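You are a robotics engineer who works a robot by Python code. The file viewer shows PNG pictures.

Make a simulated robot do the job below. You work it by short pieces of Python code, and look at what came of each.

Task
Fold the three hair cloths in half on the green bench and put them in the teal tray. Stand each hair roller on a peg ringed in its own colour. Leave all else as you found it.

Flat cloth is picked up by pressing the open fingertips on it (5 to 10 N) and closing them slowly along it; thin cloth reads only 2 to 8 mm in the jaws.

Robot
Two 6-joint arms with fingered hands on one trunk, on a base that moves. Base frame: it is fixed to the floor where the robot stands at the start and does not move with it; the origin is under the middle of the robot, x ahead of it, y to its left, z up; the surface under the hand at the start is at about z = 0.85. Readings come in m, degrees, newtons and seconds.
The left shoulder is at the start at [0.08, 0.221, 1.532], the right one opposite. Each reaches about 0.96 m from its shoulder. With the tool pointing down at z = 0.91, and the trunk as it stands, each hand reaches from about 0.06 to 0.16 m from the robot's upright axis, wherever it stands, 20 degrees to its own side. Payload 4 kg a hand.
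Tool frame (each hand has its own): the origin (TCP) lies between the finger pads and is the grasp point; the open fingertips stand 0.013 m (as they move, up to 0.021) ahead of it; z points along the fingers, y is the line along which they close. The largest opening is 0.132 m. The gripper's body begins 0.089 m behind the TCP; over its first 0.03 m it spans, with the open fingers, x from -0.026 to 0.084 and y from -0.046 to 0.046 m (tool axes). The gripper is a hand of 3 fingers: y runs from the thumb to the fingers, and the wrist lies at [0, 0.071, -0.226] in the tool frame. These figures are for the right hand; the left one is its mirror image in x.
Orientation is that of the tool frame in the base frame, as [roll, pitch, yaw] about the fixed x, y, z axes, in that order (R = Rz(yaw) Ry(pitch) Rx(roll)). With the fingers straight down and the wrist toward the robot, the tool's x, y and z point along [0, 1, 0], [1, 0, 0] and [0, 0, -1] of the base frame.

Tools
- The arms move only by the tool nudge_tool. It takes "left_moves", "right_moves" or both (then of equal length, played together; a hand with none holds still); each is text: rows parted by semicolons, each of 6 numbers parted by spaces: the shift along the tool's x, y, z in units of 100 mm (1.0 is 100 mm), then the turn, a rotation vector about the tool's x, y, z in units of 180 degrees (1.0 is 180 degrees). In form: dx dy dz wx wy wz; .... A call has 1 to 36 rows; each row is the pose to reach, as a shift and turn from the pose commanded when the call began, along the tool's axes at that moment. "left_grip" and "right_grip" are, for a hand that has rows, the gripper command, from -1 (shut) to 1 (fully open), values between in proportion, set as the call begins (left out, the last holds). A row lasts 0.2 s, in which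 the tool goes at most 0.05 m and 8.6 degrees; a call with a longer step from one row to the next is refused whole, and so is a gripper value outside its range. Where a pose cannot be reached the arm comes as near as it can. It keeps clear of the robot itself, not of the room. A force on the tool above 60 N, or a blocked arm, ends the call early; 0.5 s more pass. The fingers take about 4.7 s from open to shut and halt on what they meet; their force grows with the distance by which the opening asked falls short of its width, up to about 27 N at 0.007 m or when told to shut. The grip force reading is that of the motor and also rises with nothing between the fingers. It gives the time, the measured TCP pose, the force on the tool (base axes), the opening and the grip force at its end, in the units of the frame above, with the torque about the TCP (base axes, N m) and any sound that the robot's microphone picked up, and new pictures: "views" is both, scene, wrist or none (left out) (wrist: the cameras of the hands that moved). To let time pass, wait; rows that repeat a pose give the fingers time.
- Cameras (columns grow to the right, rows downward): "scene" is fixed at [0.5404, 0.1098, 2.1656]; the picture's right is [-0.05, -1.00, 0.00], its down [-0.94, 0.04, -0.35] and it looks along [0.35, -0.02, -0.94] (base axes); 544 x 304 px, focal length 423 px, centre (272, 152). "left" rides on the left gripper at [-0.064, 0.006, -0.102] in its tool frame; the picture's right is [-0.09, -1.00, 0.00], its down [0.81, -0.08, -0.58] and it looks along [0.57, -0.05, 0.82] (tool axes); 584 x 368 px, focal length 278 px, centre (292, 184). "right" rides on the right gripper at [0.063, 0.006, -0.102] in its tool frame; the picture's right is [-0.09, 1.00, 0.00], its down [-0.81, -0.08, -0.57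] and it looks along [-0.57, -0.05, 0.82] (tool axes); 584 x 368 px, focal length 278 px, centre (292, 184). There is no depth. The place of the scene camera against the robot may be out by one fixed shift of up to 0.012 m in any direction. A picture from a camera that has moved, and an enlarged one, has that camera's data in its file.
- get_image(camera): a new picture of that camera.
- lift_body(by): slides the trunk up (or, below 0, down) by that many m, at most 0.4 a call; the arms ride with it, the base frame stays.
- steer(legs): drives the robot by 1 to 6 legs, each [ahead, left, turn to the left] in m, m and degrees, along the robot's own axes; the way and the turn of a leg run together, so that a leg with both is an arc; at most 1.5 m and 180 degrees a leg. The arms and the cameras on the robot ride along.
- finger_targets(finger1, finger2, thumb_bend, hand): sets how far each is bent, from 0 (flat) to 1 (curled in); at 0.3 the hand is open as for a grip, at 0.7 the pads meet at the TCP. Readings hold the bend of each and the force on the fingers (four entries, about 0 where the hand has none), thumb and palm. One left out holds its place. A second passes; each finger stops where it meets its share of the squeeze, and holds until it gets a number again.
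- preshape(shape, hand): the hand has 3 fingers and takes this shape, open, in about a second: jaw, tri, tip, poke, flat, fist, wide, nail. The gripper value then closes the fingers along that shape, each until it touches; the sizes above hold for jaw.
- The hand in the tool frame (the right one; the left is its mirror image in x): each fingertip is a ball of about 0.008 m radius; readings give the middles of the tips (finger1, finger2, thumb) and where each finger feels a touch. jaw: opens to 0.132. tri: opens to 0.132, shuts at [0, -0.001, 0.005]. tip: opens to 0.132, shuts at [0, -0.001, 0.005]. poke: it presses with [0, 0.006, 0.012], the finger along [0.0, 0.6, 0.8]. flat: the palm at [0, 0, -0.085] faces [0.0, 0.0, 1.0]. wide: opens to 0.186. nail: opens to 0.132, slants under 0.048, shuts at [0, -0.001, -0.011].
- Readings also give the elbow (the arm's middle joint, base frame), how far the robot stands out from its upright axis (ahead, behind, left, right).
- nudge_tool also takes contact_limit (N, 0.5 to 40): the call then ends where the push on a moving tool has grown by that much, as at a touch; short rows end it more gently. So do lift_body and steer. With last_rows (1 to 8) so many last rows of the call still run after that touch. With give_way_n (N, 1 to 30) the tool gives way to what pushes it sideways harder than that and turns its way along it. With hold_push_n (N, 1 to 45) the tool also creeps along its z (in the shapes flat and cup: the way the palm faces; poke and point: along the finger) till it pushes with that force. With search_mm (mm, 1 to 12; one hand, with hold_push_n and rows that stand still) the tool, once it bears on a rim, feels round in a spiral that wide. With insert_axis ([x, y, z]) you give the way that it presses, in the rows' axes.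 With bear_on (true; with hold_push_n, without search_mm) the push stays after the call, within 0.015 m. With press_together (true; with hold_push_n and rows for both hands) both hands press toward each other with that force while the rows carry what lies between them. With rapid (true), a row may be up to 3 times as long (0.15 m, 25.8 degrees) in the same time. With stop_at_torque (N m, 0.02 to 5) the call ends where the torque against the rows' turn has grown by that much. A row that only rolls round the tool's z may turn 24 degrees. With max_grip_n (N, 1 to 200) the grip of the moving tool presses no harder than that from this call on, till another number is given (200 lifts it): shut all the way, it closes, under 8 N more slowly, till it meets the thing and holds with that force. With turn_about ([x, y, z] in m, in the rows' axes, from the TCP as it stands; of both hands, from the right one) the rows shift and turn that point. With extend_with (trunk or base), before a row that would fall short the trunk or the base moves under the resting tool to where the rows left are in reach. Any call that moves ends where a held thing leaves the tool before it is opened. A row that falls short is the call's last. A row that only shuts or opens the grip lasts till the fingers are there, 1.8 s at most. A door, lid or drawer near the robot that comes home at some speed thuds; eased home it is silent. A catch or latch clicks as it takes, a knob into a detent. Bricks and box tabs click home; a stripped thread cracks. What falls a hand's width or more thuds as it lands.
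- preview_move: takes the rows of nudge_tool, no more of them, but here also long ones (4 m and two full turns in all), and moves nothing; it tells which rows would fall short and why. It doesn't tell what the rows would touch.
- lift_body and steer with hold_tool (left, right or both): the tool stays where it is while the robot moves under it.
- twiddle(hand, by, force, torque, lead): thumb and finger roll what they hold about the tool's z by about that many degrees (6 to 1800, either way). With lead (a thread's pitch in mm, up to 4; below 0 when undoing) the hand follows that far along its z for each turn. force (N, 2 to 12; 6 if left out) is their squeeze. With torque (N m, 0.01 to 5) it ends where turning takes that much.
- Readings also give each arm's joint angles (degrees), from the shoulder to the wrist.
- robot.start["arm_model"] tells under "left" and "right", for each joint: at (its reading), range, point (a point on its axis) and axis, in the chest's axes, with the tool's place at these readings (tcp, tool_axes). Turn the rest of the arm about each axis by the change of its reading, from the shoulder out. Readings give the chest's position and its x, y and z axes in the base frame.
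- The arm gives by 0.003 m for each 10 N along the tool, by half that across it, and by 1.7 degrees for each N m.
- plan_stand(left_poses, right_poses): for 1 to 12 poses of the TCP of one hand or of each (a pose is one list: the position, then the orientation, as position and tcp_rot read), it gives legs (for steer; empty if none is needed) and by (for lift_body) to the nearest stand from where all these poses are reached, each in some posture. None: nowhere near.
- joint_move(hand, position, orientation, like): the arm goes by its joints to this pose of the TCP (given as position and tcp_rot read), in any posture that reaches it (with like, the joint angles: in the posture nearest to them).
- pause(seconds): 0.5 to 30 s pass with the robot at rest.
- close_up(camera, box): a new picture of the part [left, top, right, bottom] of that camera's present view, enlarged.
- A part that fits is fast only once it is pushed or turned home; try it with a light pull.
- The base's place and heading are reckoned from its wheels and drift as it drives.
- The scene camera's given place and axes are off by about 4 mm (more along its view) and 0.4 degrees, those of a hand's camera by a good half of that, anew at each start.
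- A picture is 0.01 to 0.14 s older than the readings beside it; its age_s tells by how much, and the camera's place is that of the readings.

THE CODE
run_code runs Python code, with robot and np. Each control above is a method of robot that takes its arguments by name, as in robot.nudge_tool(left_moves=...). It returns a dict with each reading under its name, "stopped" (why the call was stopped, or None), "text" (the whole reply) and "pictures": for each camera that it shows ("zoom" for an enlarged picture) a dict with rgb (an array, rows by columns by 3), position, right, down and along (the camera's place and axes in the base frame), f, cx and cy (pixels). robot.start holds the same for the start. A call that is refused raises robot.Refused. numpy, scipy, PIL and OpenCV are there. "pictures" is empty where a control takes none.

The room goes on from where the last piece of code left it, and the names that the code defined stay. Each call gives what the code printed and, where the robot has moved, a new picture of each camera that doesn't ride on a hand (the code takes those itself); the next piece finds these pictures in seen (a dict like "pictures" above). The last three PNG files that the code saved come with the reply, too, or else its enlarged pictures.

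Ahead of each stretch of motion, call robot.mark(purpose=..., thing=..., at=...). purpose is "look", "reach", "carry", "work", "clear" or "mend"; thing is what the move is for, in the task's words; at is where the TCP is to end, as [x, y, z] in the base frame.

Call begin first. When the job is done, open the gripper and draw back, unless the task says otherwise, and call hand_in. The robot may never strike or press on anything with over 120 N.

Request:
begin()

```text
The code runs in /workdir/runs/start0.
time_s: 0.0
left_position: [0.7283, 0.2209, 1.0008]
left_tcp_rot: [151.4, 0.0, 89.9]
left_force: [0.0, 0.0, 0.0]
left_moment: [0.0, 0.0, 0.0]
left_width: 0.132
left_grip_force: 0.1
left_shape: jaw
left_bend: [0.3, 0.3, 0.3]
left_finger forces: [0.0, 0.0, 0.0, 0.0, 0.1, 0.1]
left_fingertips: [[-0.0112, 0.074, 0.0049], [0.0127, 0.0742, 0.0054], [-0.0012, -0.0741, 0.0046]]
left_joint angles: [0.0, 36.6, 0.0, 56.8, 0.0, -104.6, 0.0]
left_elbow: [0.334, 0.221, 1.253]
right_position: [0.6506, -0.2044, 0.9764]
right_tcp_rot: [-179.9, 0.0, 90.0]
right_force: [0.0, 0.0, 0.0]
right_moment: [0.0, 0.0, 0.0]
right_width: 0.132
right_grip_force: 0.0
right_shape: jaw
right_bend: [0.3, 0.3, 0.3]
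right_finger forces: [0.0, 0.1, 0.1, 0.1, 0.0, 0.1]
right_fingertips: [[0.0122, 0.0738, 0.0051], [-0.0118, 0.0735, 0.0055], [-0.0003, -0.0749, 0.0044]]
right_joint angles: [-1.5, 50.8, 0.0, 25.4, 1.1, -116.0, 1.6]
right_elbow: [0.394, -0.213, 1.324]
trunk travel left (down, up): [-0.784, 0.056]
robot x, y, heading: [-0.004, 0.0021, -0.2]
stands out: [0.81, 0.29, 0.29, 0.29]
chest position: [0.0059, 0.0001, 1.5314]
chest axes: [[1.0, 0.0, -0.0038], [0.0, 1.0, -0.0001], [0.0038, 0.0001, 1.0]]
at 0 s; pictures: scene
```

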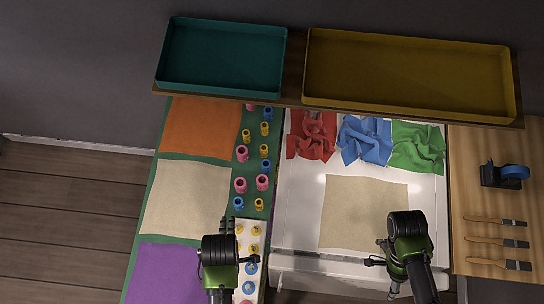

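```python
import numpy as np, cv2
from PIL import Image
print(robot.start.keys())
print(robot.start['arm_model'])
def save(p,name): Image.fromarray(np.asarray(p['rgb']).astype('uint8')).save(name)
r=robot.close_up(camera='scene',box=[100,80,320,304]); p=r['pictures']['zoom']; save(p,'z1.png'); print({k:v for k,v in p.items() if k!='rgb'}, p['rgb'].shape)
r=robot.get_image(camera='left'); p=r['pictures']['left']; save(p,'l.png'); print({k:v for k,v in p.items() if k!='rgb'})
r=robot.get_image(camera='right'); p=r['pictures']['right']; save(p,'r.png'); print({k:v for k,v in p.items() if k!='rgb'})
```

```text
dict_keys(['stopped', 'text', 'time_s', 'left_position', 'left_tcp_rot', 'left_force', 'left_moment', 'left_width', 'left_grip_force', 'left_shape', 'left_bend', 'left_finger forces', 'left_fingertips', 'left_joint angles', 'left_elbow', 'right_position', 'right_tcp_rot', 'right_force', 'right_moment', 'right_width', 'right_grip_force', 'right_shape', 'right_bend', 'right_finger forces', 'right_fingertips', 'right_joint angles', 'right_elbow', 'trunk travel left (down, up)', 'robot x, y, heading', 'stands out', 'chest position', 'chest axes', 'pictures', 'arm_model'])
{'left': {'at': [-0.01, 36.61, 0.0, 56.78, -0.03, -104.59, -0.05], 'range': [[-107.0, 107.0], [-66.0, 124.0], [0.0, 0.0], [2.0, 147.0], [-164.0, 164.0], [-115.0, 115.0], [-172.0, 172.0]], 'point': [[0.0737, 0.2207, 0.1041], [0.0741, 0.2207, 0.0004], [0.1416, 0.2207, -0.0896], [0.3293, 0.2207, -0.2769], [0.4409, 0.2207, -0.3079], [0.673, 0.2207, -0.2933], [0.6597, 0.2207, -0.362]], 'axis': [[-0.0038, -0.0001, 1.0], [-0.0001, -1.0, -0.0001], [0.0, 0.0, 0.0], [-0.0001, -1.0, -0.0001], [-0.998, 0.0001, -0.063], [-0.0001, -1.0, -0.0005], [0.1905, -0.0006, 0.9817]], 'slides': [False, False, False, False, False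, False, False], 'tcp': [0.7206, 0.2207, -0.5248], 'tool_axes': [[0.0009, 1.0, 0.0004], [0.8745, -0.001, 0.4851], [0.4851, -0.0001, -0.8745]]}, 'right': {'at': [-1.46, 50.76, 0.0, 25.35, 1.08, -115.99, 1.57], 'range': [[-107.0, 107.0], [-66.0, 124.0], [0.0, 0.0], [2.0, 147.0], [-164.0, 164.0], [-115.0, 115.0], [-172.0, 172.0]], 'point': [[0.0737, -0.2209, 0.104], [0.0741, -0.2209, 0.0004], [0.1615, -0.2187, -0.0704], [0.3892, -0.2129, -0.2062], [0.4866, -0.2104, -0.2689], [0.7125, -0.2047, -0.3239], [0.6678, -0.2046, -0.3778]], 'axis': [[0.0038, 0.0001, -1.0], [0.0255, -0.9997, 0.0], [0.0, 0.0, 0.0], [0.0255, -0.9997, 0.0], [0.9714, 0.0248, -0.2363], [0.021, -0.9996, -0.0182], [-0.6383, 0.0006, -0.7698]], 'slides': [False, False, False, False, False, False, False], 'tcp': [0.6431, -0.2045, -0.5499], 'tool_axes': [[0.0001, 1.0, 0.0008], [1.0, -0.0001, 0.0058], [0.0058, 0.0008, -1.0]]}}
{'position': array([0.5404, 0.1098, 2.1656]), 'right': array([-0.046 , -0.9989,  0.    ]), 'down': array([-0.935,  0.043, -0.352]), 'along': array([ 0.3516, -0.0162, -0.936 ]), 'f': 574.3, 'cx': 356.1, 'cy': 97.7, 'age_s': 0.025} (304, 544, 3)
{'position': array([0.6841, 0.1568, 1.0936]), 'right': array([-0.8747, -0.0922, -0.4758]), 'down': array([-0.341 ,  0.8148,  0.4689]), 'along': array([ 0.3446,  0.5723, -0.7441]), 'f': 278.0, 'cx': 292.0, 'cy': 184.0, 'age_s': 0.05}
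{'position': array([ 0.6567, -0.1394,  1.078 ]), 'right': array([ 0.9957, -0.0925, -0.0024]), 'down': array([-0.0743, -0.8148,  0.5748]), 'along': array([-0.0552, -0.5722, -0.8182]), 'f': 278.0, 'cx': 292.0, 'cy': 184.0, 'age_s': 0.022}
at 0 s; pictures: z1.png, l.png, r.png
```

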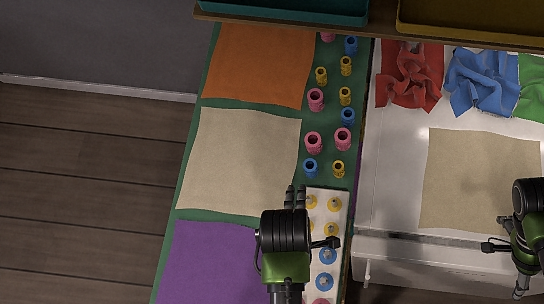

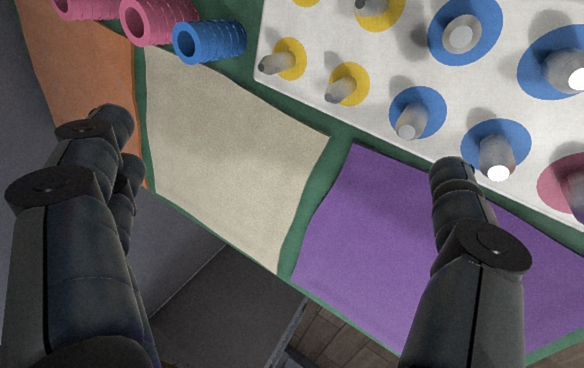

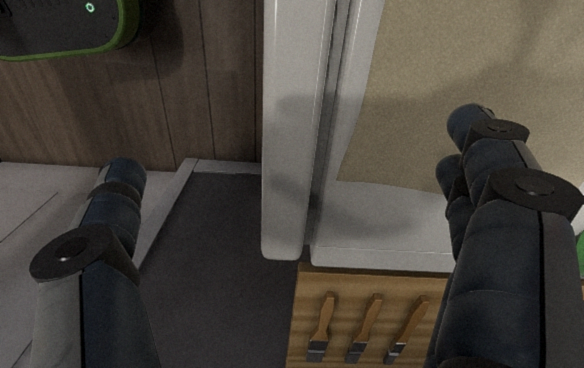

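```python
def zoom(cam,box,name,scale=2):
    p=robot.close_up(camera=cam,box=box)['pictures']['zoom']
    im=Image.fromarray(np.asarray(p['rgb']).astype('uint8'))
    im.resize((im.width*scale,im.height*scale),Image.LANCZOS).save(name)
    print(name,{k:v for k,v in p.items() if k!='rgb'},p['rgb'].shape)
    return p
zr=zoom('scene',[195,90,320,160],'z1.png')
zr2=zoom('scene',[195,150,320,220],'z2.png')
zp=zoom('scene',[170,205,347,304],'z3.png')
```

```text
z1.png {'position': array([0.5404, 0.1098, 2.1656]), 'right': array([-0.046 , -0.9989,  0.    ]), 'down': array([-0.935,  0.043, -0.352]), 'along': array([ 0.3516, -0.0162, -0.936 ]), 'f': 1837.8, 'cx': 335.0, 'cy': 269.3, 'age_s': 0.025} (304, 544, 3)
z2.png {'position': array([0.5404, 0.1098, 2.1656]), 'right': array([-0.046 , -0.9989,  0.    ]), 'down': array([-0.935,  0.043, -0.352]), 'along': array([ 0.3516, -0.0162, -0.936 ]), 'f': 1837.8, 'cx': 335.0, 'cy': 8.7, 'age_s': 0.025} (304, 544, 3)
z3.png {'position': array([0.5404, 0.1098, 2.1656]), 'right': array([-0.046 , -0.9989,  0.    ]), 'down': array([-0.935,  0.043, -0.352]), 'along': array([ 0.3516, -0.0162, -0.936 ]), 'f': 1299.4, 'cx': 313.5, 'cy': -162.7, 'age_s': 0.025} (304, 544, 3)
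at 0 s; pictures: z1.png, z2.png, z3.png
```

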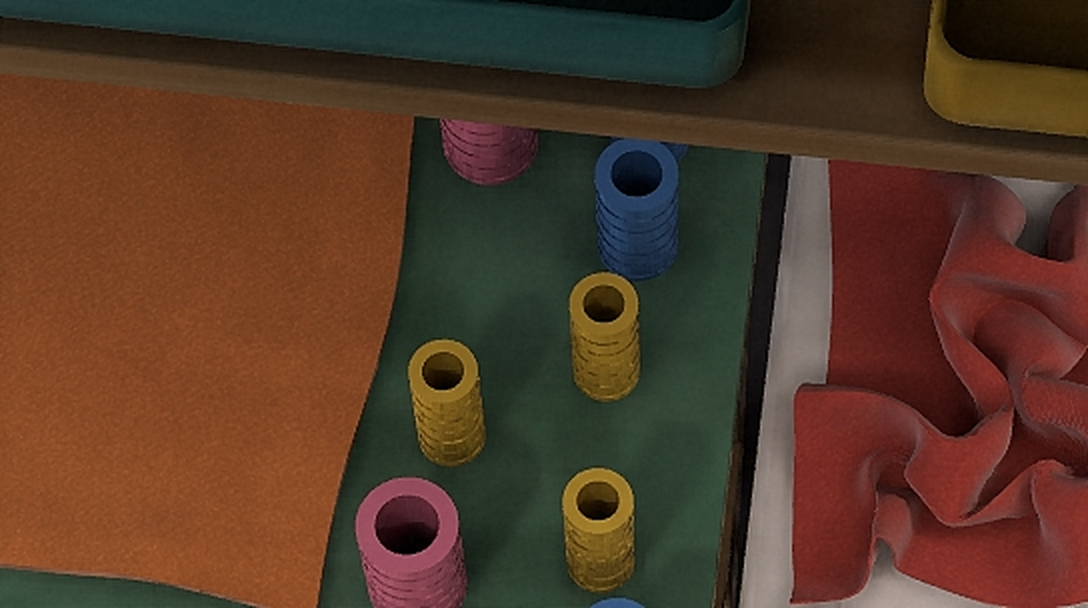

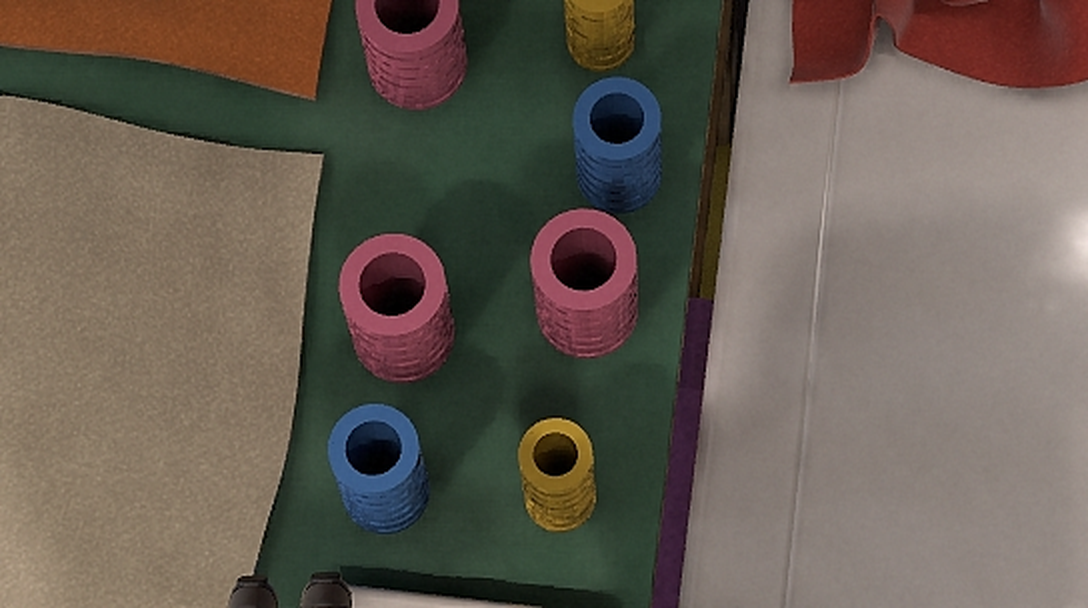

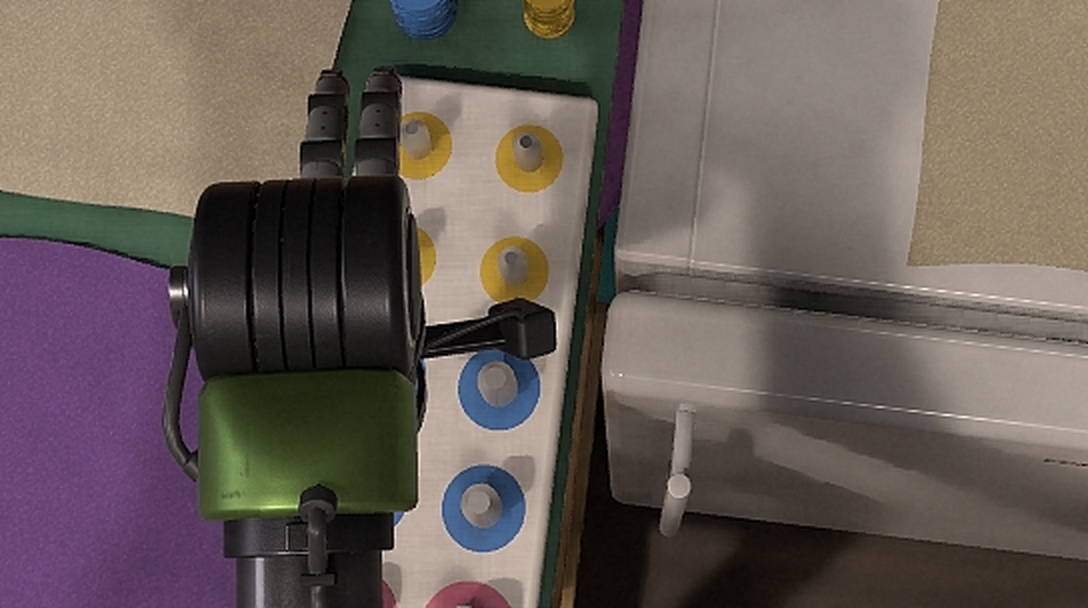

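```python
def ray(p,u,v):
    d=np.array(p['along'])+np.array(p['right'])*(u-p['cx'])/p['f']+np.array(p['down'])*(v-p['cy'])/p['f']
    return np.array(p['position']),d/np.linalg.norm(d)
def hit(p,u,v,z):
    o,d=ray(p,u,v); return o+d*(z-o[2])/d[2]
def proj(p,X):
    d=np.array(X)-np.array(p['position']); a=d@np.array(p['along'])
    return np.array([p['cx']+p['f']*(d@np.array(p['right']))/a,p['cy']+p['f']*(d@np.array(p['down']))/a])
def tri(obs):
    A=np.zeros((3,3));b=np.zeros(3)
    for p,u,v in obs:
        o,d=ray(p,u,v);M=np.eye(3)-np.outer(d,d);A+=M;b+=M@o
    X=np.linalg.solve(A,b)
    return X,[np.round(proj(p,X)-[u,v],1) for p,u,v in obs]
np.set_printoptions(precision=4,suppress=True,linewidth=160)
S0=robot.get_image(camera='scene')['pictures']['scene']
L0=robot.get_image(camera='left')['pictures']['left']
for n,(u,v) in dict(or_nl=(158,153),or_nr=(232,161),or_fr=(242,103),be_fl=(159,159),be_fr=(232,167),be_nl=(139,233),pu_fl=(140,242),bench_r_far=(283,108),bench_r_near=(264,303),bench_l_far=(168,96),bench_l_near=(120,303)).items():
    print(n,hit(S0,u,v,0.85))
print('beige far-left corner',tri([(S0,159,159),(L0,148,189)]))
print('beige near-left corner',tri([(S0,139,233),(L0,279,276)]))
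print('purple far-left corner',tri([(S0,140,242),(L0,292,283)]))
print('yellow ring',tri([(zp,529/2,158/2),(L0,306,-12)]))
print('blue ring',tri([(zp,499/2,389/2),(L0,465,31)]))
zt=zoom('scene',[140,5,320,110],'z1.png')
zc=zoom('scene',[100,140,300,304],'z2.png')
zl=zoom('left',[0,0,584,368],'z3.png')
```

```text
or_nl [1.0485 0.4651 0.85  ]
or_nr [1.009  0.2201 0.85  ]
or_fr [1.221  0.1827 0.85  ]
be_fl [1.0271 0.4607 0.85  ]
be_fr [0.9882 0.2204 0.85  ]
be_nl [0.7857 0.511  0.85  ]
pu_fl [0.7579 0.5061 0.85  ]
bench_r_far [1.1951 0.0416 0.85  ]
bench_r_near [0.5638 0.1321 0.85  ]
bench_l_far [1.2602 0.4405 0.85  ]
bench_l_near [0.5832 0.5534 0.85  ]
beige far-left corner (array([1.024 , 0.4443, 0.8786]), [array([ 2.9, -2.3]), array([4.5, 6. ])])
beige near-left corner (array([0.7902, 0.5067, 0.8596]), [array([ 0.6, -2.1]), array([3.7, 2.2])])
purple far-left corner (array([0.7642, 0.5007, 0.8636]), [array([ 0.6, -2.9]), array([5.4, 2.9])])
yellow ring (array([0.7614, 0.1509, 0.9352]), [array([-5.2, -0.4]), array([  2.3, -11.7])])
blue ring (array([0.6801, 0.1763, 0.6774]), [array([-1.6, -0. ]), array([ 0.8, -1.9])])
z1.png {'position': array([0.5404, 0.1098, 2.1656]), 'right': array([-0.046 , -0.9989,  0.    ]), 'down': array([-0.935,  0.043, -0.352]), 'along': array([ 0.3516, -0.0162, -0.936 ]), 'f': 1225.2, 'cx': 393.6, 'cy': 425.6, 'age_s': 0.025} (304, 544, 3)
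z2.png {'position': array([0.5404, 0.1098, 2.1656]), 'right': array([-0.046 , -0.9989,  0.    ]), 'down': array([-0.935,  0.043, -0.352]), 'along': array([ 0.3516, -0.0162, -0.936 ]), 'f': 784.4, 'cx': 405.5, 'cy': 22.2, 'age_s': 0.025} (304, 544, 3)
z3.png {'position': array([0.6841, 0.1568, 1.0936]), 'right': array([-0.8747, -0.0922, -0.4758]), 'down': array([-0.341 ,  0.8148,  0.4689]), 'along': array([ 0.3446,  0.5723, -0.7441]), 'f': 278.0, 'cx': 292.0, 'cy': 184.0, 'age_s': 0.05} (368, 584, 3)
at 0 s; pictures: z1.png, z2.png, z3.png
```

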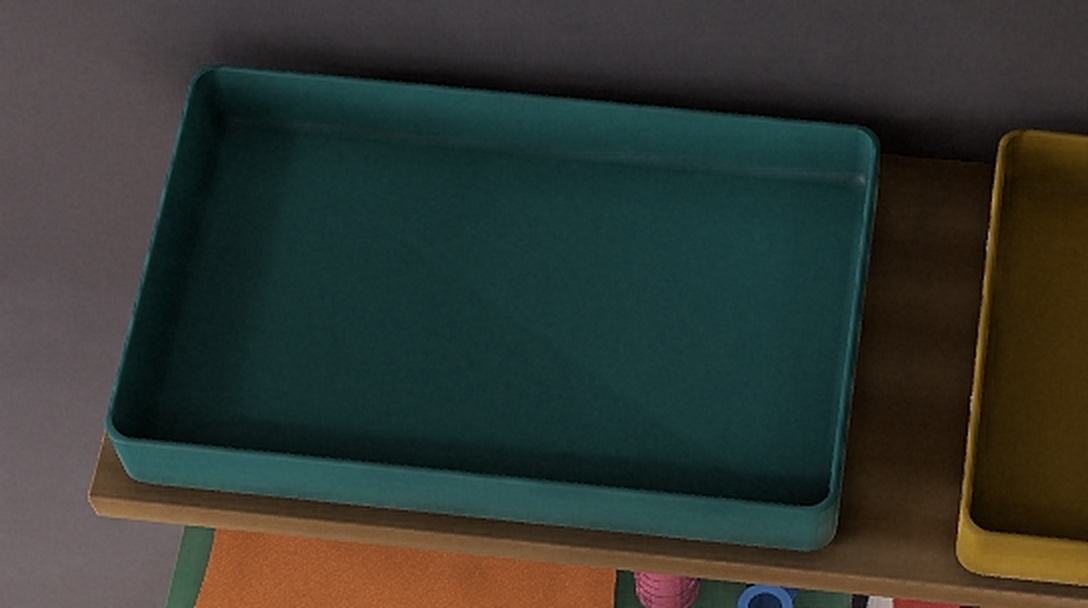

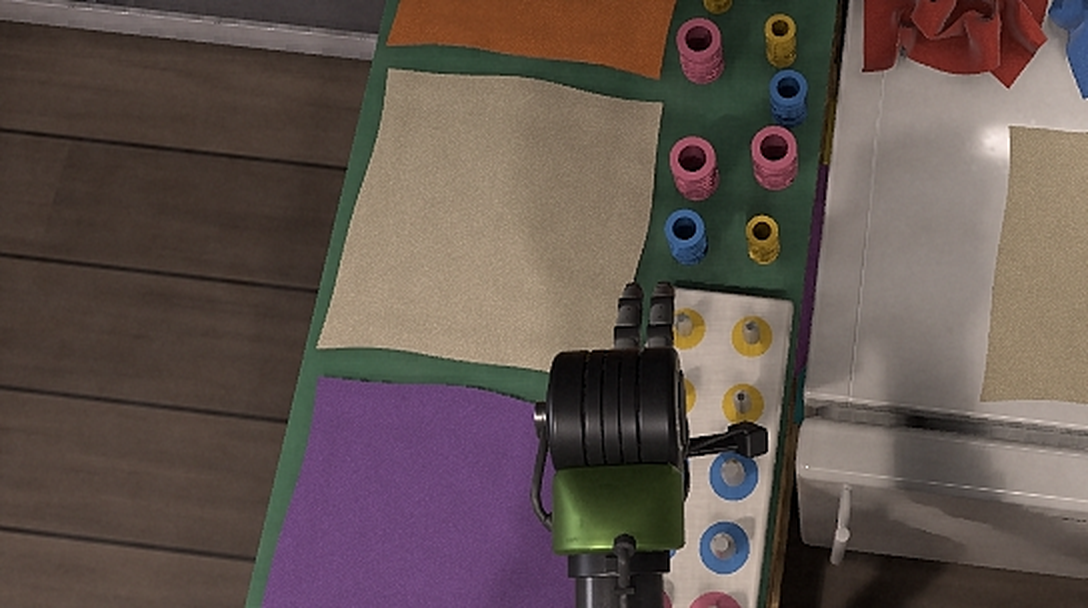

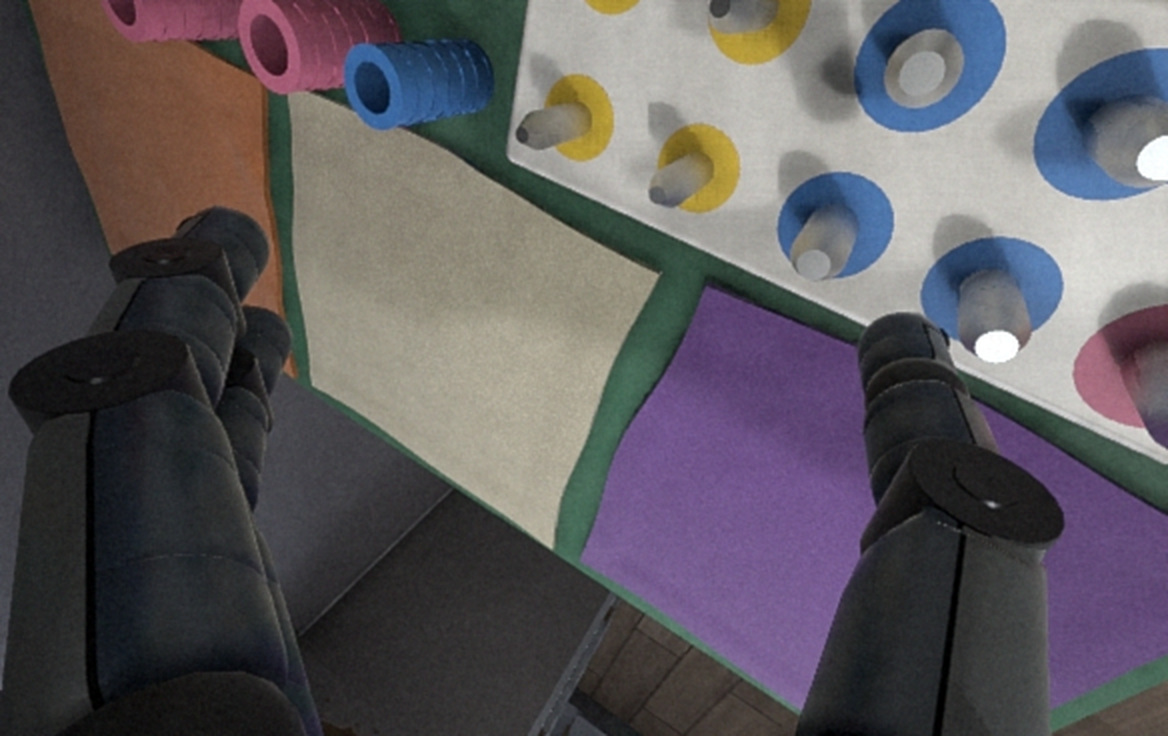

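```python
za=zoom('scene',[0,100,200,212],'z1.png')
zb=zoom('scene',[420,0,544,150],'z2.png')
zd=zoom('left',[200,200,500,368],'z3.png')
for u,v in [(0,140),(80,149),(152,157)]: print('floor-wall',hit(S0,u,v,0))
for z in (1.05,1.1,1.15,1.2,1.25,1.3):
    print(z,'shelf rear',hit(zt,930/2,157/2,z),'front-left top',hit(zt,88/2,497/2,z),'front right',hit(S0,525,123,z))
```

```text
z1.png {'position': array([0.5404, 0.1098, 2.1656]), 'right': array([-0.046 , -0.9989,  0.    ]), 'down': array([-0.935,  0.043, -0.352]), 'along': array([ 0.3516, -0.0162, -0.936 ]), 'f': 1148.6, 'cx': 738.3, 'cy': 141.1, 'age_s': 0.025} (304, 544, 3)
z2.png {'position': array([0.5404, 0.1098, 2.1656]), 'right': array([-0.046 , -0.9989,  0.    ]), 'down': array([-0.935,  0.043, -0.352]), 'along': array([ 0.3516, -0.0162, -0.936 ]), 'f': 857.6, 'cx': -7.3, 'cy': 308.1, 'age_s': 0.025} (304, 544, 3)
z3.png {'position': array([0.6841, 0.1568, 1.0936]), 'right': array([-0.8747, -0.0922, -0.4758]), 'down': array([-0.341 ,  0.8148,  0.4689]), 'along': array([ 0.3446,  0.5723, -0.7441]), 'f': 541.3, 'cx': 179.1, 'cy': 9.8, 'age_s': 0.05} (368, 584, 3)
floor-wall [1.4938 1.5705 0.    ]
floor-wall [1.4199 1.1228 0.    ]
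floor-wall [1.3549 0.7261 0.    ]
1.05 shelf rear [ 1.3592 -0.0057  1.05  ] front-left top [1.1704 0.4408 1.05  ] front right [ 1.0153 -0.6442  1.05  ]
1.1 shelf rear [ 1.3225 -0.0005  1.1   ] front-left top [1.1422 0.426  1.1   ] front right [ 0.994  -0.6104  1.1   ]
1.15 shelf rear [1.2858 0.0046 1.15  ] front-left top [1.114  0.4111 1.15  ] front right [ 0.9727 -0.5766  1.15  ]
1.2 shelf rear [1.2491 0.0098 1.2   ] front-left top [1.0857 0.3963 1.2   ] front right [ 0.9514 -0.5428  1.2   ]
1.25 shelf rear [1.2124 0.015  1.25  ] front-left top [1.0575 0.3815 1.25  ] front right [ 0.9302 -0.509   1.25  ]
1.3 shelf rear [1.1757 0.0202 1.3   ] front-left top [1.0293 0.3666 1.3   ] front right [ 0.9089 -0.4752  1.3   ]
at 0 s; pictures: z1.png, z2.png, z3.png
```

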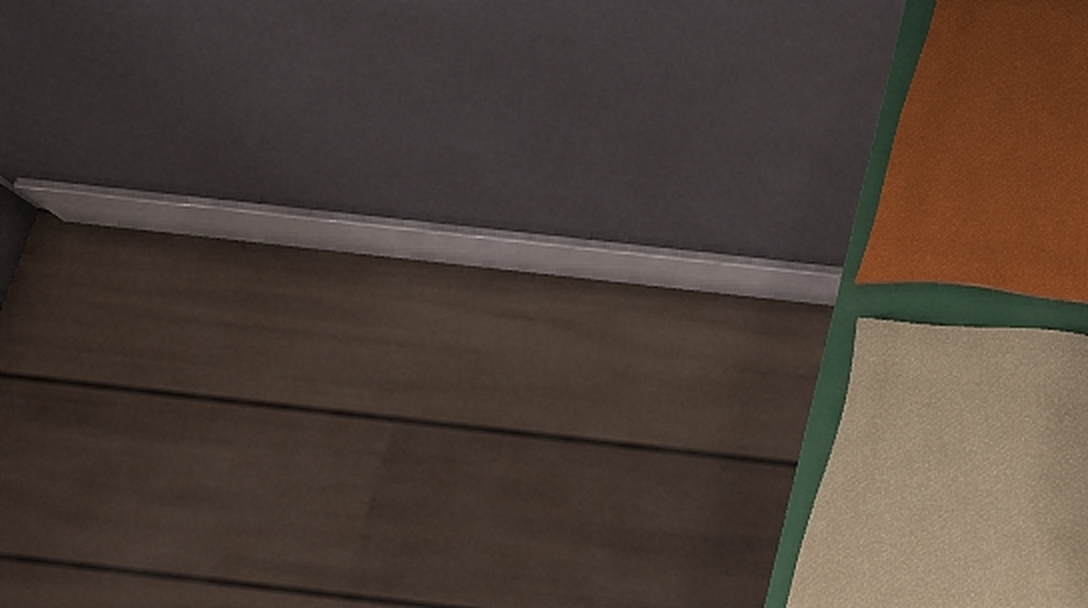

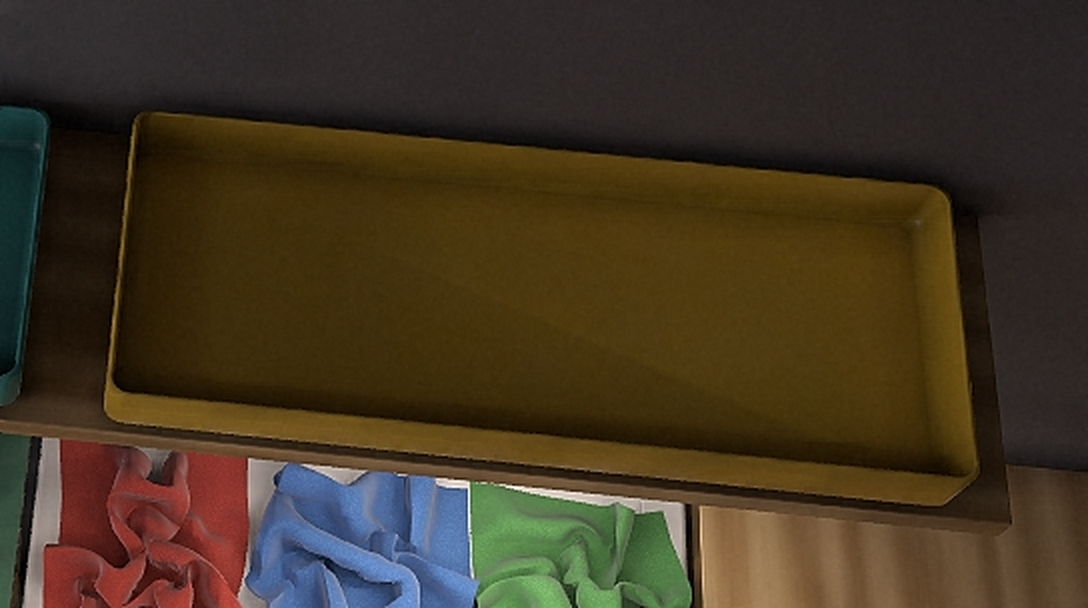

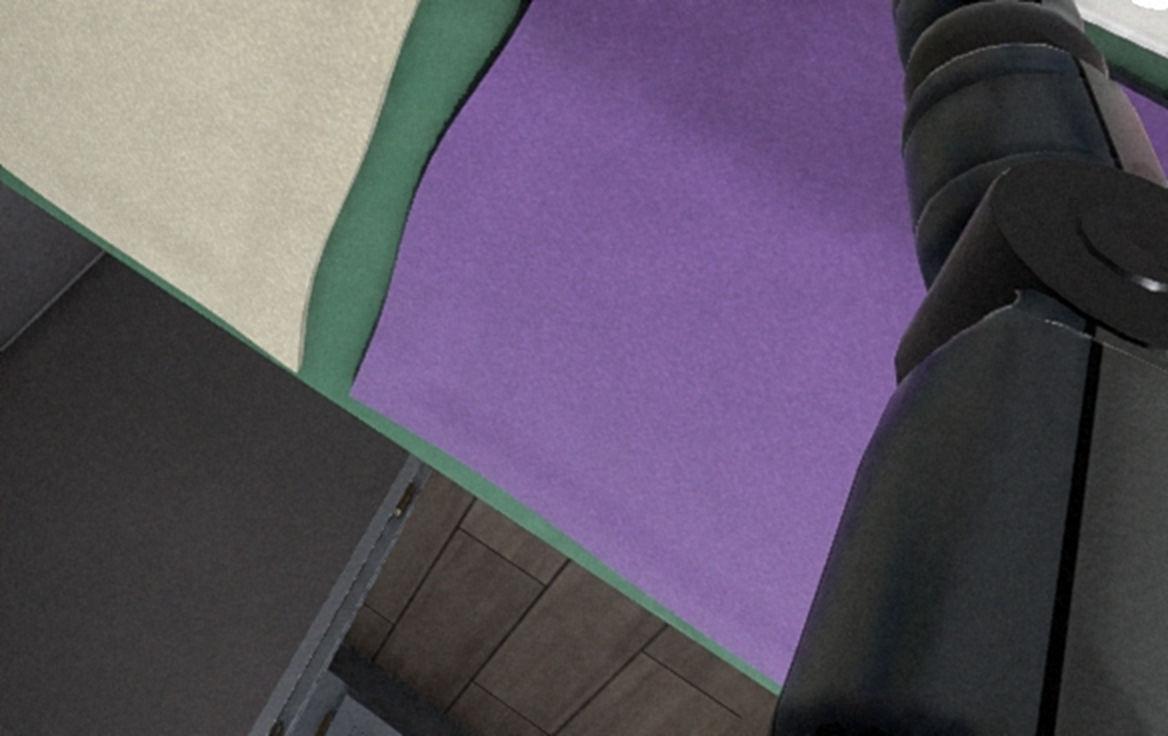

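```python
from scipy.spatial.transform import Rotation as Rot, Slerp
TH=np.radians(-9.3)
RU=np.array([[np.cos(TH),-np.sin(TH),0],[np.sin(TH),np.cos(TH),0],[0,0,1]])  # room->base
def room(X): return RU.T@np.asarray(X,float)
def base(X): return RU@np.asarray(X,float)
def H(p,u,v,z,s=2): return room(hit(p,u/s,v/s,z))
print('wall',H(za,65,220,0),H(za,836,304,0),'skirt top',[H(za,16,179,z) for z in (0.06,0.08,0.1)],'cabinet',H(za,38,210,0),H(za,0,312,0))
print('bench left',H(za,905,0,.85),H(za,765,607,.85),H(zc,247,607,.85))
print('bench right',H(zr,765,155,.85),H(zr2,652,600,.85),H(zp,553,607,.85))
print('shelf',H(zt,930,157,1.195),H(zt,88,497,1.195),H(zb,978,215,1.195),H(zb,1012,523,1.195))
for z in (1.23,1.24,1.25): print('tray rim',z,H(zt,192,63,z),H(zt,881,126,z),H(zt,838,510,z),H(zt,104,438,z))
print('tray base front',H(zt,130,483,1.195),H(zt,830,552,1.195))
print('orange',H(zc,388,45,.853),H(zc,660,79,.853),H(zr,414,118,.853),H(zt,215,530,.853))
print('beige',H(zc,388,69,.853),H(zc,662,102,.853),H(zc,318,347,.853))
print('purple',H(zc,318,377,.853),H(zc,263,607,.853))
tops={'B1':(zr,636,172),'Y1':(zr,604,303),'Y2':(zr,443,370),'Y3':(zr,598,500),'P1':(zr,407,523),'B2':(zr2,617,117),'P2':(zr2,583,258),'P3':(zr2,392,284),'B3':(zr2,373,447),'Y4':(zr2,555,453)}
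bots={'B1':(zr,637,244),'Y1':(zr,606,371),'Y2':(zr,451,434),'Y3':(zr,600,560),'B2':(zr2,619,171),'P2':(zr2,586,309),'P3':(zr2,403,333),'B3':(zr2,386,491),'Y4':(zr2,559,496),'P0':(zr,489,143)}
for k in tops: print(k,H(*tops[k],.915),H(*bots[k],.85) if k in bots else '')
print('P0',H(*bots['P0'],.85),'B0',H(zr,648,133,.85))
for u,v in [(417,146),(529,158),(514,270),(499,389),(483,508),(468,622)]: print('ring',H(zp,u,v,.865))
for u,v in [(578,117),(694,168),(835,224),(991,293),(760,15),(930,55)]: print('ringL',H(zl,u,v,.865))
print('cab L',H(zd,430,465,0),H(zd,335,645,0),H(zd,460,725,0), 'bench near end',H(zl,1052,728,.85),H(zl,1168,678,.85))
```

```text
wall [1.2249 1.7246 0.    ] [1.2266 0.926  0.    ] skirt top [array([1.2423, 1.7453, 0.06  ]), array([1.2354, 1.7306, 0.08  ]), array([1.2285, 1.7159, 0.1   ])] cabinet [1.2324 1.7556 0.    ] [1.121  1.7564 0.    ]
bench left [1.1565 0.6397 0.85  ] [0.7587 0.6403 0.85  ] [0.484  0.6402 0.85  ]
bench right [1.1733 0.2345 0.85  ] [0.7831 0.2335 0.85  ] [0.5313 0.233  0.85  ]
shelf [1.2348 0.2116 1.195 ] [1.01   0.5685 1.195 ] [ 1.2366 -0.3825  1.195 ] [ 1.0126 -0.3841  1.195 ]
tray rim 1.23 [1.2211 0.5562 1.23  ] [1.2232 0.235  1.23  ] [1.0234 0.233  1.23  ] [1.0214 0.5544 1.23  ]
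tray rim 1.24 [1.2135 0.5523 1.24  ] [1.2157 0.2346 1.24  ] [1.018  0.2326 1.24  ] [1.016  0.5505 1.24  ]
tray rim 1.25 [1.206  0.5485 1.25  ] [1.2081 0.2342 1.25  ] [1.0125 0.2322 1.25  ] [1.0106 0.5467 1.25  ]
tray base front [1.0191 0.5513 1.195 ] [1.0211 0.2356 1.195 ]
orange [0.9614 0.6284 0.853 ] [0.9577 0.3821 0.853 ] [1.1719 0.3751 0.853 ] [1.171 0.619 0.853]
beige [0.939  0.6236 0.853 ] [0.9367 0.3771 0.853 ] [0.6905 0.6298 0.853 ]
purple [0.6663 0.6242 0.853 ] [0.4855 0.6267 0.853 ]
B1 [1.1281 0.2802 0.915 ] [1.1287 0.2804 0.85  ]
Y1 [1.0729 0.2855 0.915 ] [1.0732 0.2859 0.85  ]
Y2 [1.0391 0.3414 0.915 ] [1.04   0.3422 0.85  ]
Y3 [0.9946 0.2781 0.915 ] [0.9952 0.2786 0.85  ]
P1 [0.9776 0.3461 0.915 ] 
B2 [0.9424 0.2647 0.915 ] [0.9433 0.265  0.85  ]
P2 [0.8885 0.2703 0.915 ] [0.8884 0.2706 0.85  ]
P3 [0.8711 0.3362 0.915 ] [0.8714 0.3368 0.85  ]
B3 [0.8119 0.3344 0.915 ] [0.8116 0.3345 0.85  ]
Y4 [0.8172 0.2712 0.915 ] [0.8171 0.2716 0.85  ]
P0 [1.1659 0.3443 0.85  ] B0 [1.1776 0.2819 0.85  ]
ring [0.7388 0.3276 0.865 ]
ring [0.7393 0.2711 0.865 ]
ring [0.6839 0.2713 0.865 ]
ring [0.6268 0.2711 0.865 ]
ring [0.5714 0.2714 0.865 ]
ring [0.5199 0.2714 0.865 ]
ringL [0.7623 0.3338 0.865 ]
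ringL [0.7061 0.3346 0.865 ]
ringL [0.6468 0.3333 0.865 ]
ringL [0.5884 0.3344 0.865 ]
ringL [0.7027 0.279  0.865 ]
ringL [0.6468 0.2748 0.865 ]
cab L [0.6473 1.979  0.    ] [0.6387 2.7644 0.    ] [0.3392 2.724  0.    ] bench near end [0.4268 0.5288 0.85  ] [0.4255 0.4622 0.85  ]
at 0 s; pictures: none, as the robot has not moved
```

```python
zr0=zoom('right',[0,0,292,184],'z1.png')
zf=zoom('scene',[200,205,290,255],'z2.png')
zg=zoom('scene',[350,200,470,304],'z3.png')
st=robot.start
def Rm(rpy): return Rot.from_euler('xyz',rpy,degrees=True).as_matrix()
for h in ('left','right'):
    R=Rm(st[h+'_tcp_rot']);P=np.array(st[h+'_position'])
    for t in st[h+'_fingertips']:
        X=P+R@np.array(t); print(h,X,2*proj(zf if h=='left' else zg,X))
```

```text
z1.png {'position': array([ 0.6567, -0.1394,  1.078 ]), 'right': array([ 0.9957, -0.0925, -0.0024]), 'down': array([-0.0743, -0.8148,  0.5748]), 'along': array([-0.0552, -0.5722, -0.8182]), 'f': 556.1, 'cx': 584.0, 'cy': 368.0, 'age_s': 0.022} (368, 584, 3)
z2.png {'position': array([0.5404, 0.1098, 2.1656]), 'right': array([-0.046 , -0.9989,  0.    ]), 'down': array([-0.935,  0.043, -0.352]), 'along': array([ 0.3516, -0.0162, -0.936 ]), 'f': 2557.8, 'cx': 435.2, 'cy': -319.5, 'age_s': 0.025} (304, 544, 3)
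z3.png {'position': array([0.5404, 0.1098, 2.1656]), 'right': array([-0.046 , -0.9989,  0.    ]), 'down': array([-0.935,  0.043, -0.352]), 'along': array([ 0.3516, -0.0162, -0.936 ]), 'f': 1237.0, 'cx': -131.4, 'cy': -140.3, 'age_s': 0.025} (304, 544, 3)
left [0.7956 0.2096 1.0319] [374.4712  94.2946]
left [0.7961 0.2335 1.0316] [268.1614  97.4457]
left [0.6654 0.2198 0.9613] [364.5314 724.6759]
right [ 0.7244 -0.1922  0.9712] [348.0169 209.8409]
right [ 0.7241 -0.2162  0.9708] [397.6233 208.2992]
right [ 0.5757 -0.2047  0.9721] [418.6797 533.9976]
at 0 s; pictures: z1.png, z2.png, z3.png
```

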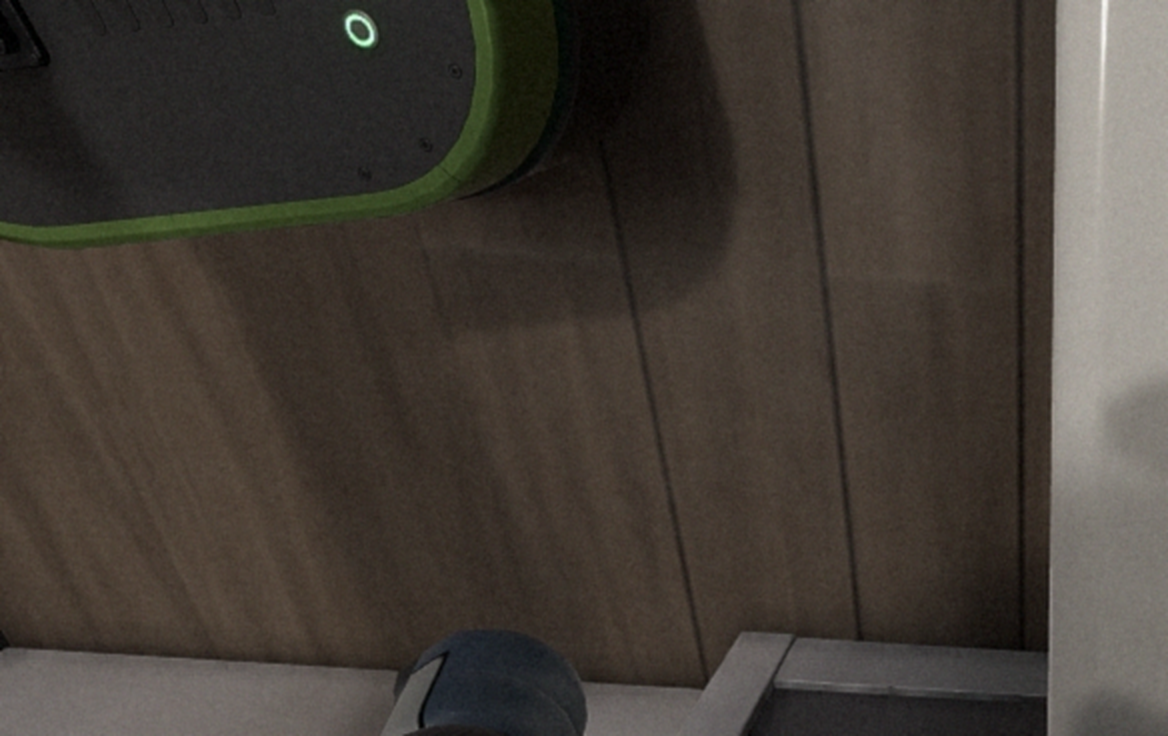

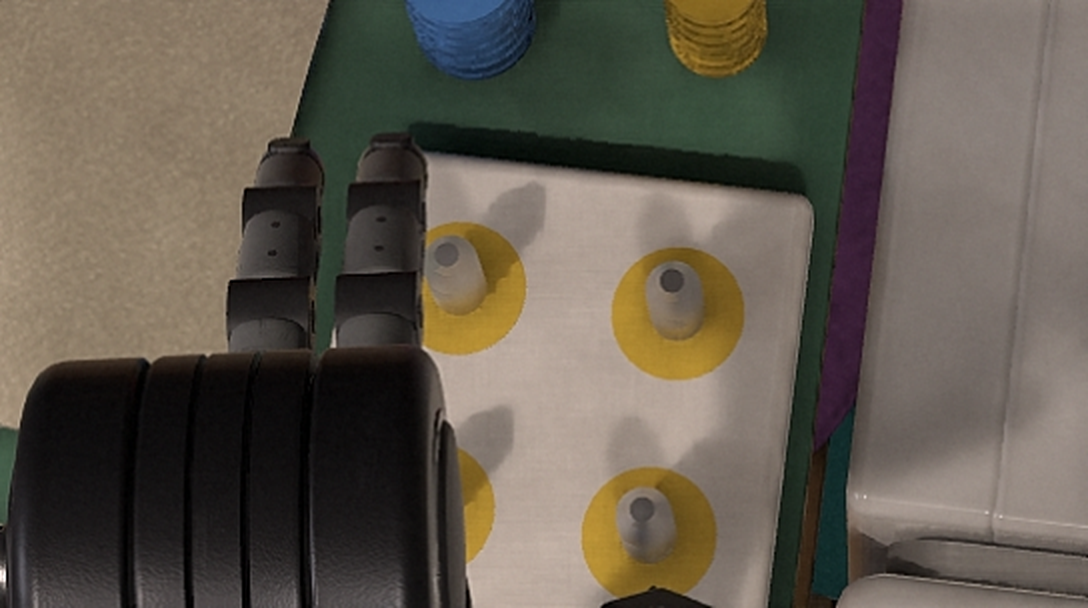

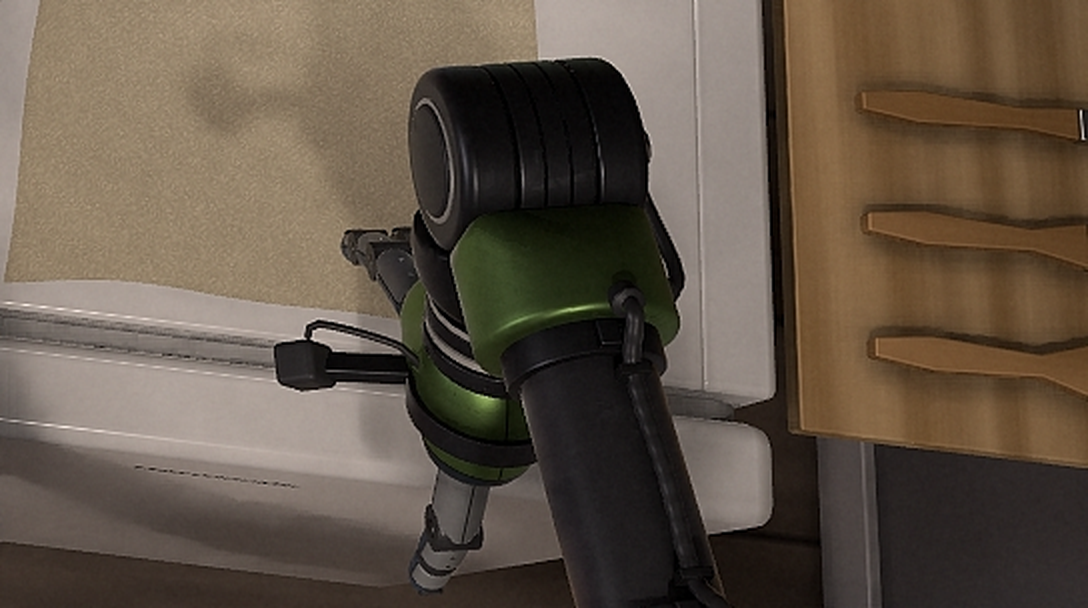

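```python
SH=-0.0185*np.array(S0['down'])-0.0045*np.array(S0['right'])
def fix(p):
    q=dict(p); q['position']=np.array(p['position'])+SH; return q
for z in (0.2,0.25,0.3,0.35):
    print(z,[hit(zr0,u/2,v/2,z)[:2].round(3) for u,v in [(490,20),(492,90),(470,160),(410,210),(200,237),(50,248)]])
print('floor',[hit(zr0,u/2,v/2,0.03)[:2].round(3) for u,v in [(580,20),(572,100),(540,160),(480,195)]])
AM=st['arm_model']; JI=[0,1,3,4,5,6]
class Arm:
    def __init__(s,h):
        m=AM[h]; s.h=h
        s.q0=np.radians(np.array(m['at'])[JI]); s.lim=np.radians(np.array(m['range'])[JI])
        s.p=np.array(m['point'])[JI]; s.a=np.array(m['axis'])[JI]; s.a=s.a/np.linalg.norm(s.a,axis=1)[:,None]
        s.t=np.array(m['tcp']); Rr=np.array(m['tool_axes']).T; U,_,V=np.linalg.svd(Rr); s.R=U@V
        s.K=[np.array([[0,-a[2],a[1]],[a[2],0,-a[0]],[-a[1],a[0],0]]) for a in s.a]; s.K2=[K@K for K in s.K]
    def fk(s,q):
        R=np.eye(3);t=np.zeros(3);P=[];A=[]
        for i in range(6):
            P.append(R@s.p[i]+t);A.append(R@s.a[i])
            d=q[i]-s.q0[i]; Ri=np.eye(3)+np.sin(d)*s.K[i]+(1-np.cos(d))*s.K2[i]
            t=t+R@(s.p[i]-Ri@s.p[i]); R=R@Ri
        return R@s.t+t,R@s.R,np.array(P),np.array(A)
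    def ik_all(s,X,R):
        # analytic: spherical wrist
        W0=s.p[4]; w_t=s.R.T@(W0-s.t); W=X+R@w_t
        S=s.p[1];E0=s.p[2]
        l1=np.linalg.norm(E0-S);l2=np.linalg.norm(W0-E0)
        d=W-S; r=np.hypot(d[0],d[1]); D=np.linalg.norm(d)
        if D>l1+l2-1e-4 or D<abs(l1-l2)+1e-3: return [],D
        def el(v): return np.arctan2(v[2],np.hypot(v[0],v[1]))
        az0=np.arctan2((W0-S)[1],(W0-S)[0]); az=np.arctan2(d[1],d[0])
        sg=np.sign(s.a[0][2])
        q1=s.q0[0]+sg*(az-az0)
        e=np.arctan2(d[2],r); a1=np.arccos((l1*l1+D*D-l2*l2)/(2*l1*D)); a2=np.arccos((l2*l2+D*D-l1*l1)/(2*l2*D))
        eu=e-a1; ef=e+a2
        q2=s.q0[1]+eu-el(E0-S); q3=s.q0[2]+(ef-eu)-(el(W0-E0)-el(E0-S))
        q=np.array([q1,q2,q3,0,0,0.]); _,Rz,P,A=s.fk(q)
        # wrist at zero: axes A3,A4,A5 ; need Rw = R Rz^T
        Rw=R@Rz.T
        f=A[3]; b=A[4]-f*(A[4]@f); b/=np.linalg.norm(b); c=np.cross(f,b)
        B=np.array([f,b,c]).T; M=B.T@Rw@B; s6=np.sign(A[5]@f)
        ang=np.arccos(np.clip(M[0,0],-1,1)); out=[]
        for sgn in (1,-1):
            be=sgn*ang
            al=np.arctan2(sgn*M[1,0],-sgn*M[2,0]); ga=np.arctan2(sgn*M[0,1],sgn*M[0,2])
            out.append(np.array([q1,q2,q3,al,be,s6*ga]))
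        return out,D
    def margin(s,q): return np.degrees(np.min(np.minimum(q-s.lim[:,0],s.lim[:,1]-q)))
ARM={h:Arm(h) for h in ('left','right')}
for h in ARM:
    a=ARM[h]; X,R,P,A=a.fk(a.q0); print(h,[np.degrees(q).round(1) for q in a.ik_all(X,R)[0]])
    q=np.radians([20,40,70,50,-60,100]);X,R,P,A=a.fk(q); print([np.degrees(q).round(1) for q in a.ik_all(X,R)[0]])
    print(np.linalg.norm(a.p[2]-a.p[1]),np.linalg.norm(a.p[4]-a.p[2]))
```

```text
0.2 [array([ 0.202, -0.133]), array([ 0.186, -0.172]), array([ 0.151, -0.212]), array([ 0.093, -0.239]), array([-0.07 , -0.243]), array([-0.185, -0.239])]
0.25 [array([ 0.228, -0.133]), array([ 0.213, -0.17 ]), array([ 0.18 , -0.208]), array([ 0.125, -0.234]), array([-0.028, -0.237]), array([-0.137, -0.234])]
0.3 [array([ 0.254, -0.134]), array([ 0.239, -0.168]), array([ 0.209, -0.204]), array([ 0.157, -0.228]), array([ 0.013, -0.231]), array([-0.089, -0.228])]
0.35 [array([ 0.28 , -0.134]), array([ 0.266, -0.166]), array([ 0.238, -0.2  ]), array([ 0.189, -0.222]), array([ 0.054, -0.225]), array([-0.041, -0.222])]
floor [array([ 0.185, -0.138]), array([ 0.157, -0.191]), array([ 0.112, -0.232]), array([ 0.05 , -0.253])]
left [array([ -0. ,  36.6,  56.8, 180. , 104.6, 179.9]), array([  -0. ,   36.6,   56.8,   -0. , -104.6,   -0.1])]
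[array([  20.,   40.,   70., -130.,   60.,  -80.]), array([ 20.,  40.,  70.,  50., -60., 100.])]
0.3768585012972376 0.3440910489972095
right [array([  -1.5,   50.8,   25.4, -178.9,  116. , -178.4]), array([  -1.5,   50.8,   25.4,    1.1, -116. ,    1.6])]
[array([  20.,   40.,   70., -130.,   60.,  -80.]), array([ 20.,  40.,  70.,  50., -60., 100.])]
0.3768760671626682 0.3441560983042434
at 0 s; pictures: none, as the robot has not moved
```

```python
def Rz(a): a=np.radians(a); return np.array([[np.cos(a),-np.sin(a),0],[np.sin(a),np.cos(a),0],[0,0,1]])
def Rx(a): return Rot.from_euler('x',a,degrees=True).as_matrix()
def Ry(a): return Rot.from_euler('y',a,degrees=True).as_matrix()
def ori(thumb_az,ty=0,tx=0):
    # tool pointing down, thumb toward room azimuth thumb_az; then tilt about the tool's y, x
    R0=np.array([[0,-1,0],[-1,0,0],[0,0,-1.]])
    return Rz(thumb_az)@R0@Ry(ty)@Rx(tx)
def ik(h,X,R,stand,branch=1):
    Rc=Rz(stand[2]); C=np.array([stand[0],stand[1],stand[3]])+Rc@[0.008,0,0]
    a=ARM[h]; sols,D=a.ik_all(Rc.T@(np.array(X)-C),Rc.T@R)
    if not sols: return None
    q=sols[branch]; _,_,P,_=a.fk(q); P=P@Rc.T+C
    return dict(q=np.degrees(q),m=a.margin(q),S=P[1],E=P[2],W=P[4],X=np.array(X),R=R,D=D)
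def segd(a,b,c,d,n=9):
    t=np.linspace(0,1,n)[:,None]; p=a+(b-a)*t; e=d-c
    s=np.clip(((p-c)@e)/(e@e),0,1)[:,None]; return np.min(np.linalg.norm(p-(c+s*e),axis=1))
def caps(k):
    palm=k['X']+k['R']@[0,0,-0.11]
    return [(k['S'],k['E'],0.055),(k['E'],k['W'],0.05),(k['W'],palm,0.048)]
def armgap(a,b): return min(segd(p,q,r,s)-r1-r2 for p,q,r1 in caps(a) for r,s,r2 in caps(b))
def pair(u,vl,vr,z,stand,R=None):
    R=ori(0) if R is None else R
    a=ik('left',[u,vl,z],R,stand); b=ik('right',[u,vr,z],R,stand)
    if a is None or b is None: return None
    return min(a['m'],b['m']),armgap(a,b),max(a['D'],b['D']),a,b
def score(poses,stand):
    m=1e9;g=1e9;D=0
    for p in poses:
        r=pair(*p,stand)
        if r is None: return None
        m=min(m,r[0]);g=min(g,r[1]);D=max(D,r[2])
    return m,g,D
bench2=[(u,0.59,0.425,z) for u in (0.83,0.95) for z in (0.875,1.05)]+[(1.10,0.59,0.425,0.875)]
tray=[(1.06,0.48,0.315,1.23),(1.19,0.48,0.315,1.36),(0.93,0.52,0.355,1.42),(1.06,0.48,0.315,1.42)]
res=[]
for uc in np.arange(0.5,0.91,0.05):
  for hd in (-75,-60,-45,-30,-15):
    for zc in (1.33,1.43,1.53,1.58):
        s=(uc,0.97,hd,zc); a=score(bench2,s); b=score(tray,s)
        if a or b: res.append((round(uc,2),hd,zc,a and np.round(a,3),b and np.round(b,3)))
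for r in res:
    ok=lambda a: a is not None and a[0]>5 and a[1]>0.015
    if ok(r[3]) or ok(r[4]): print(r)
```

```text
at 0 s; pictures: none, as the robot has not moved
```

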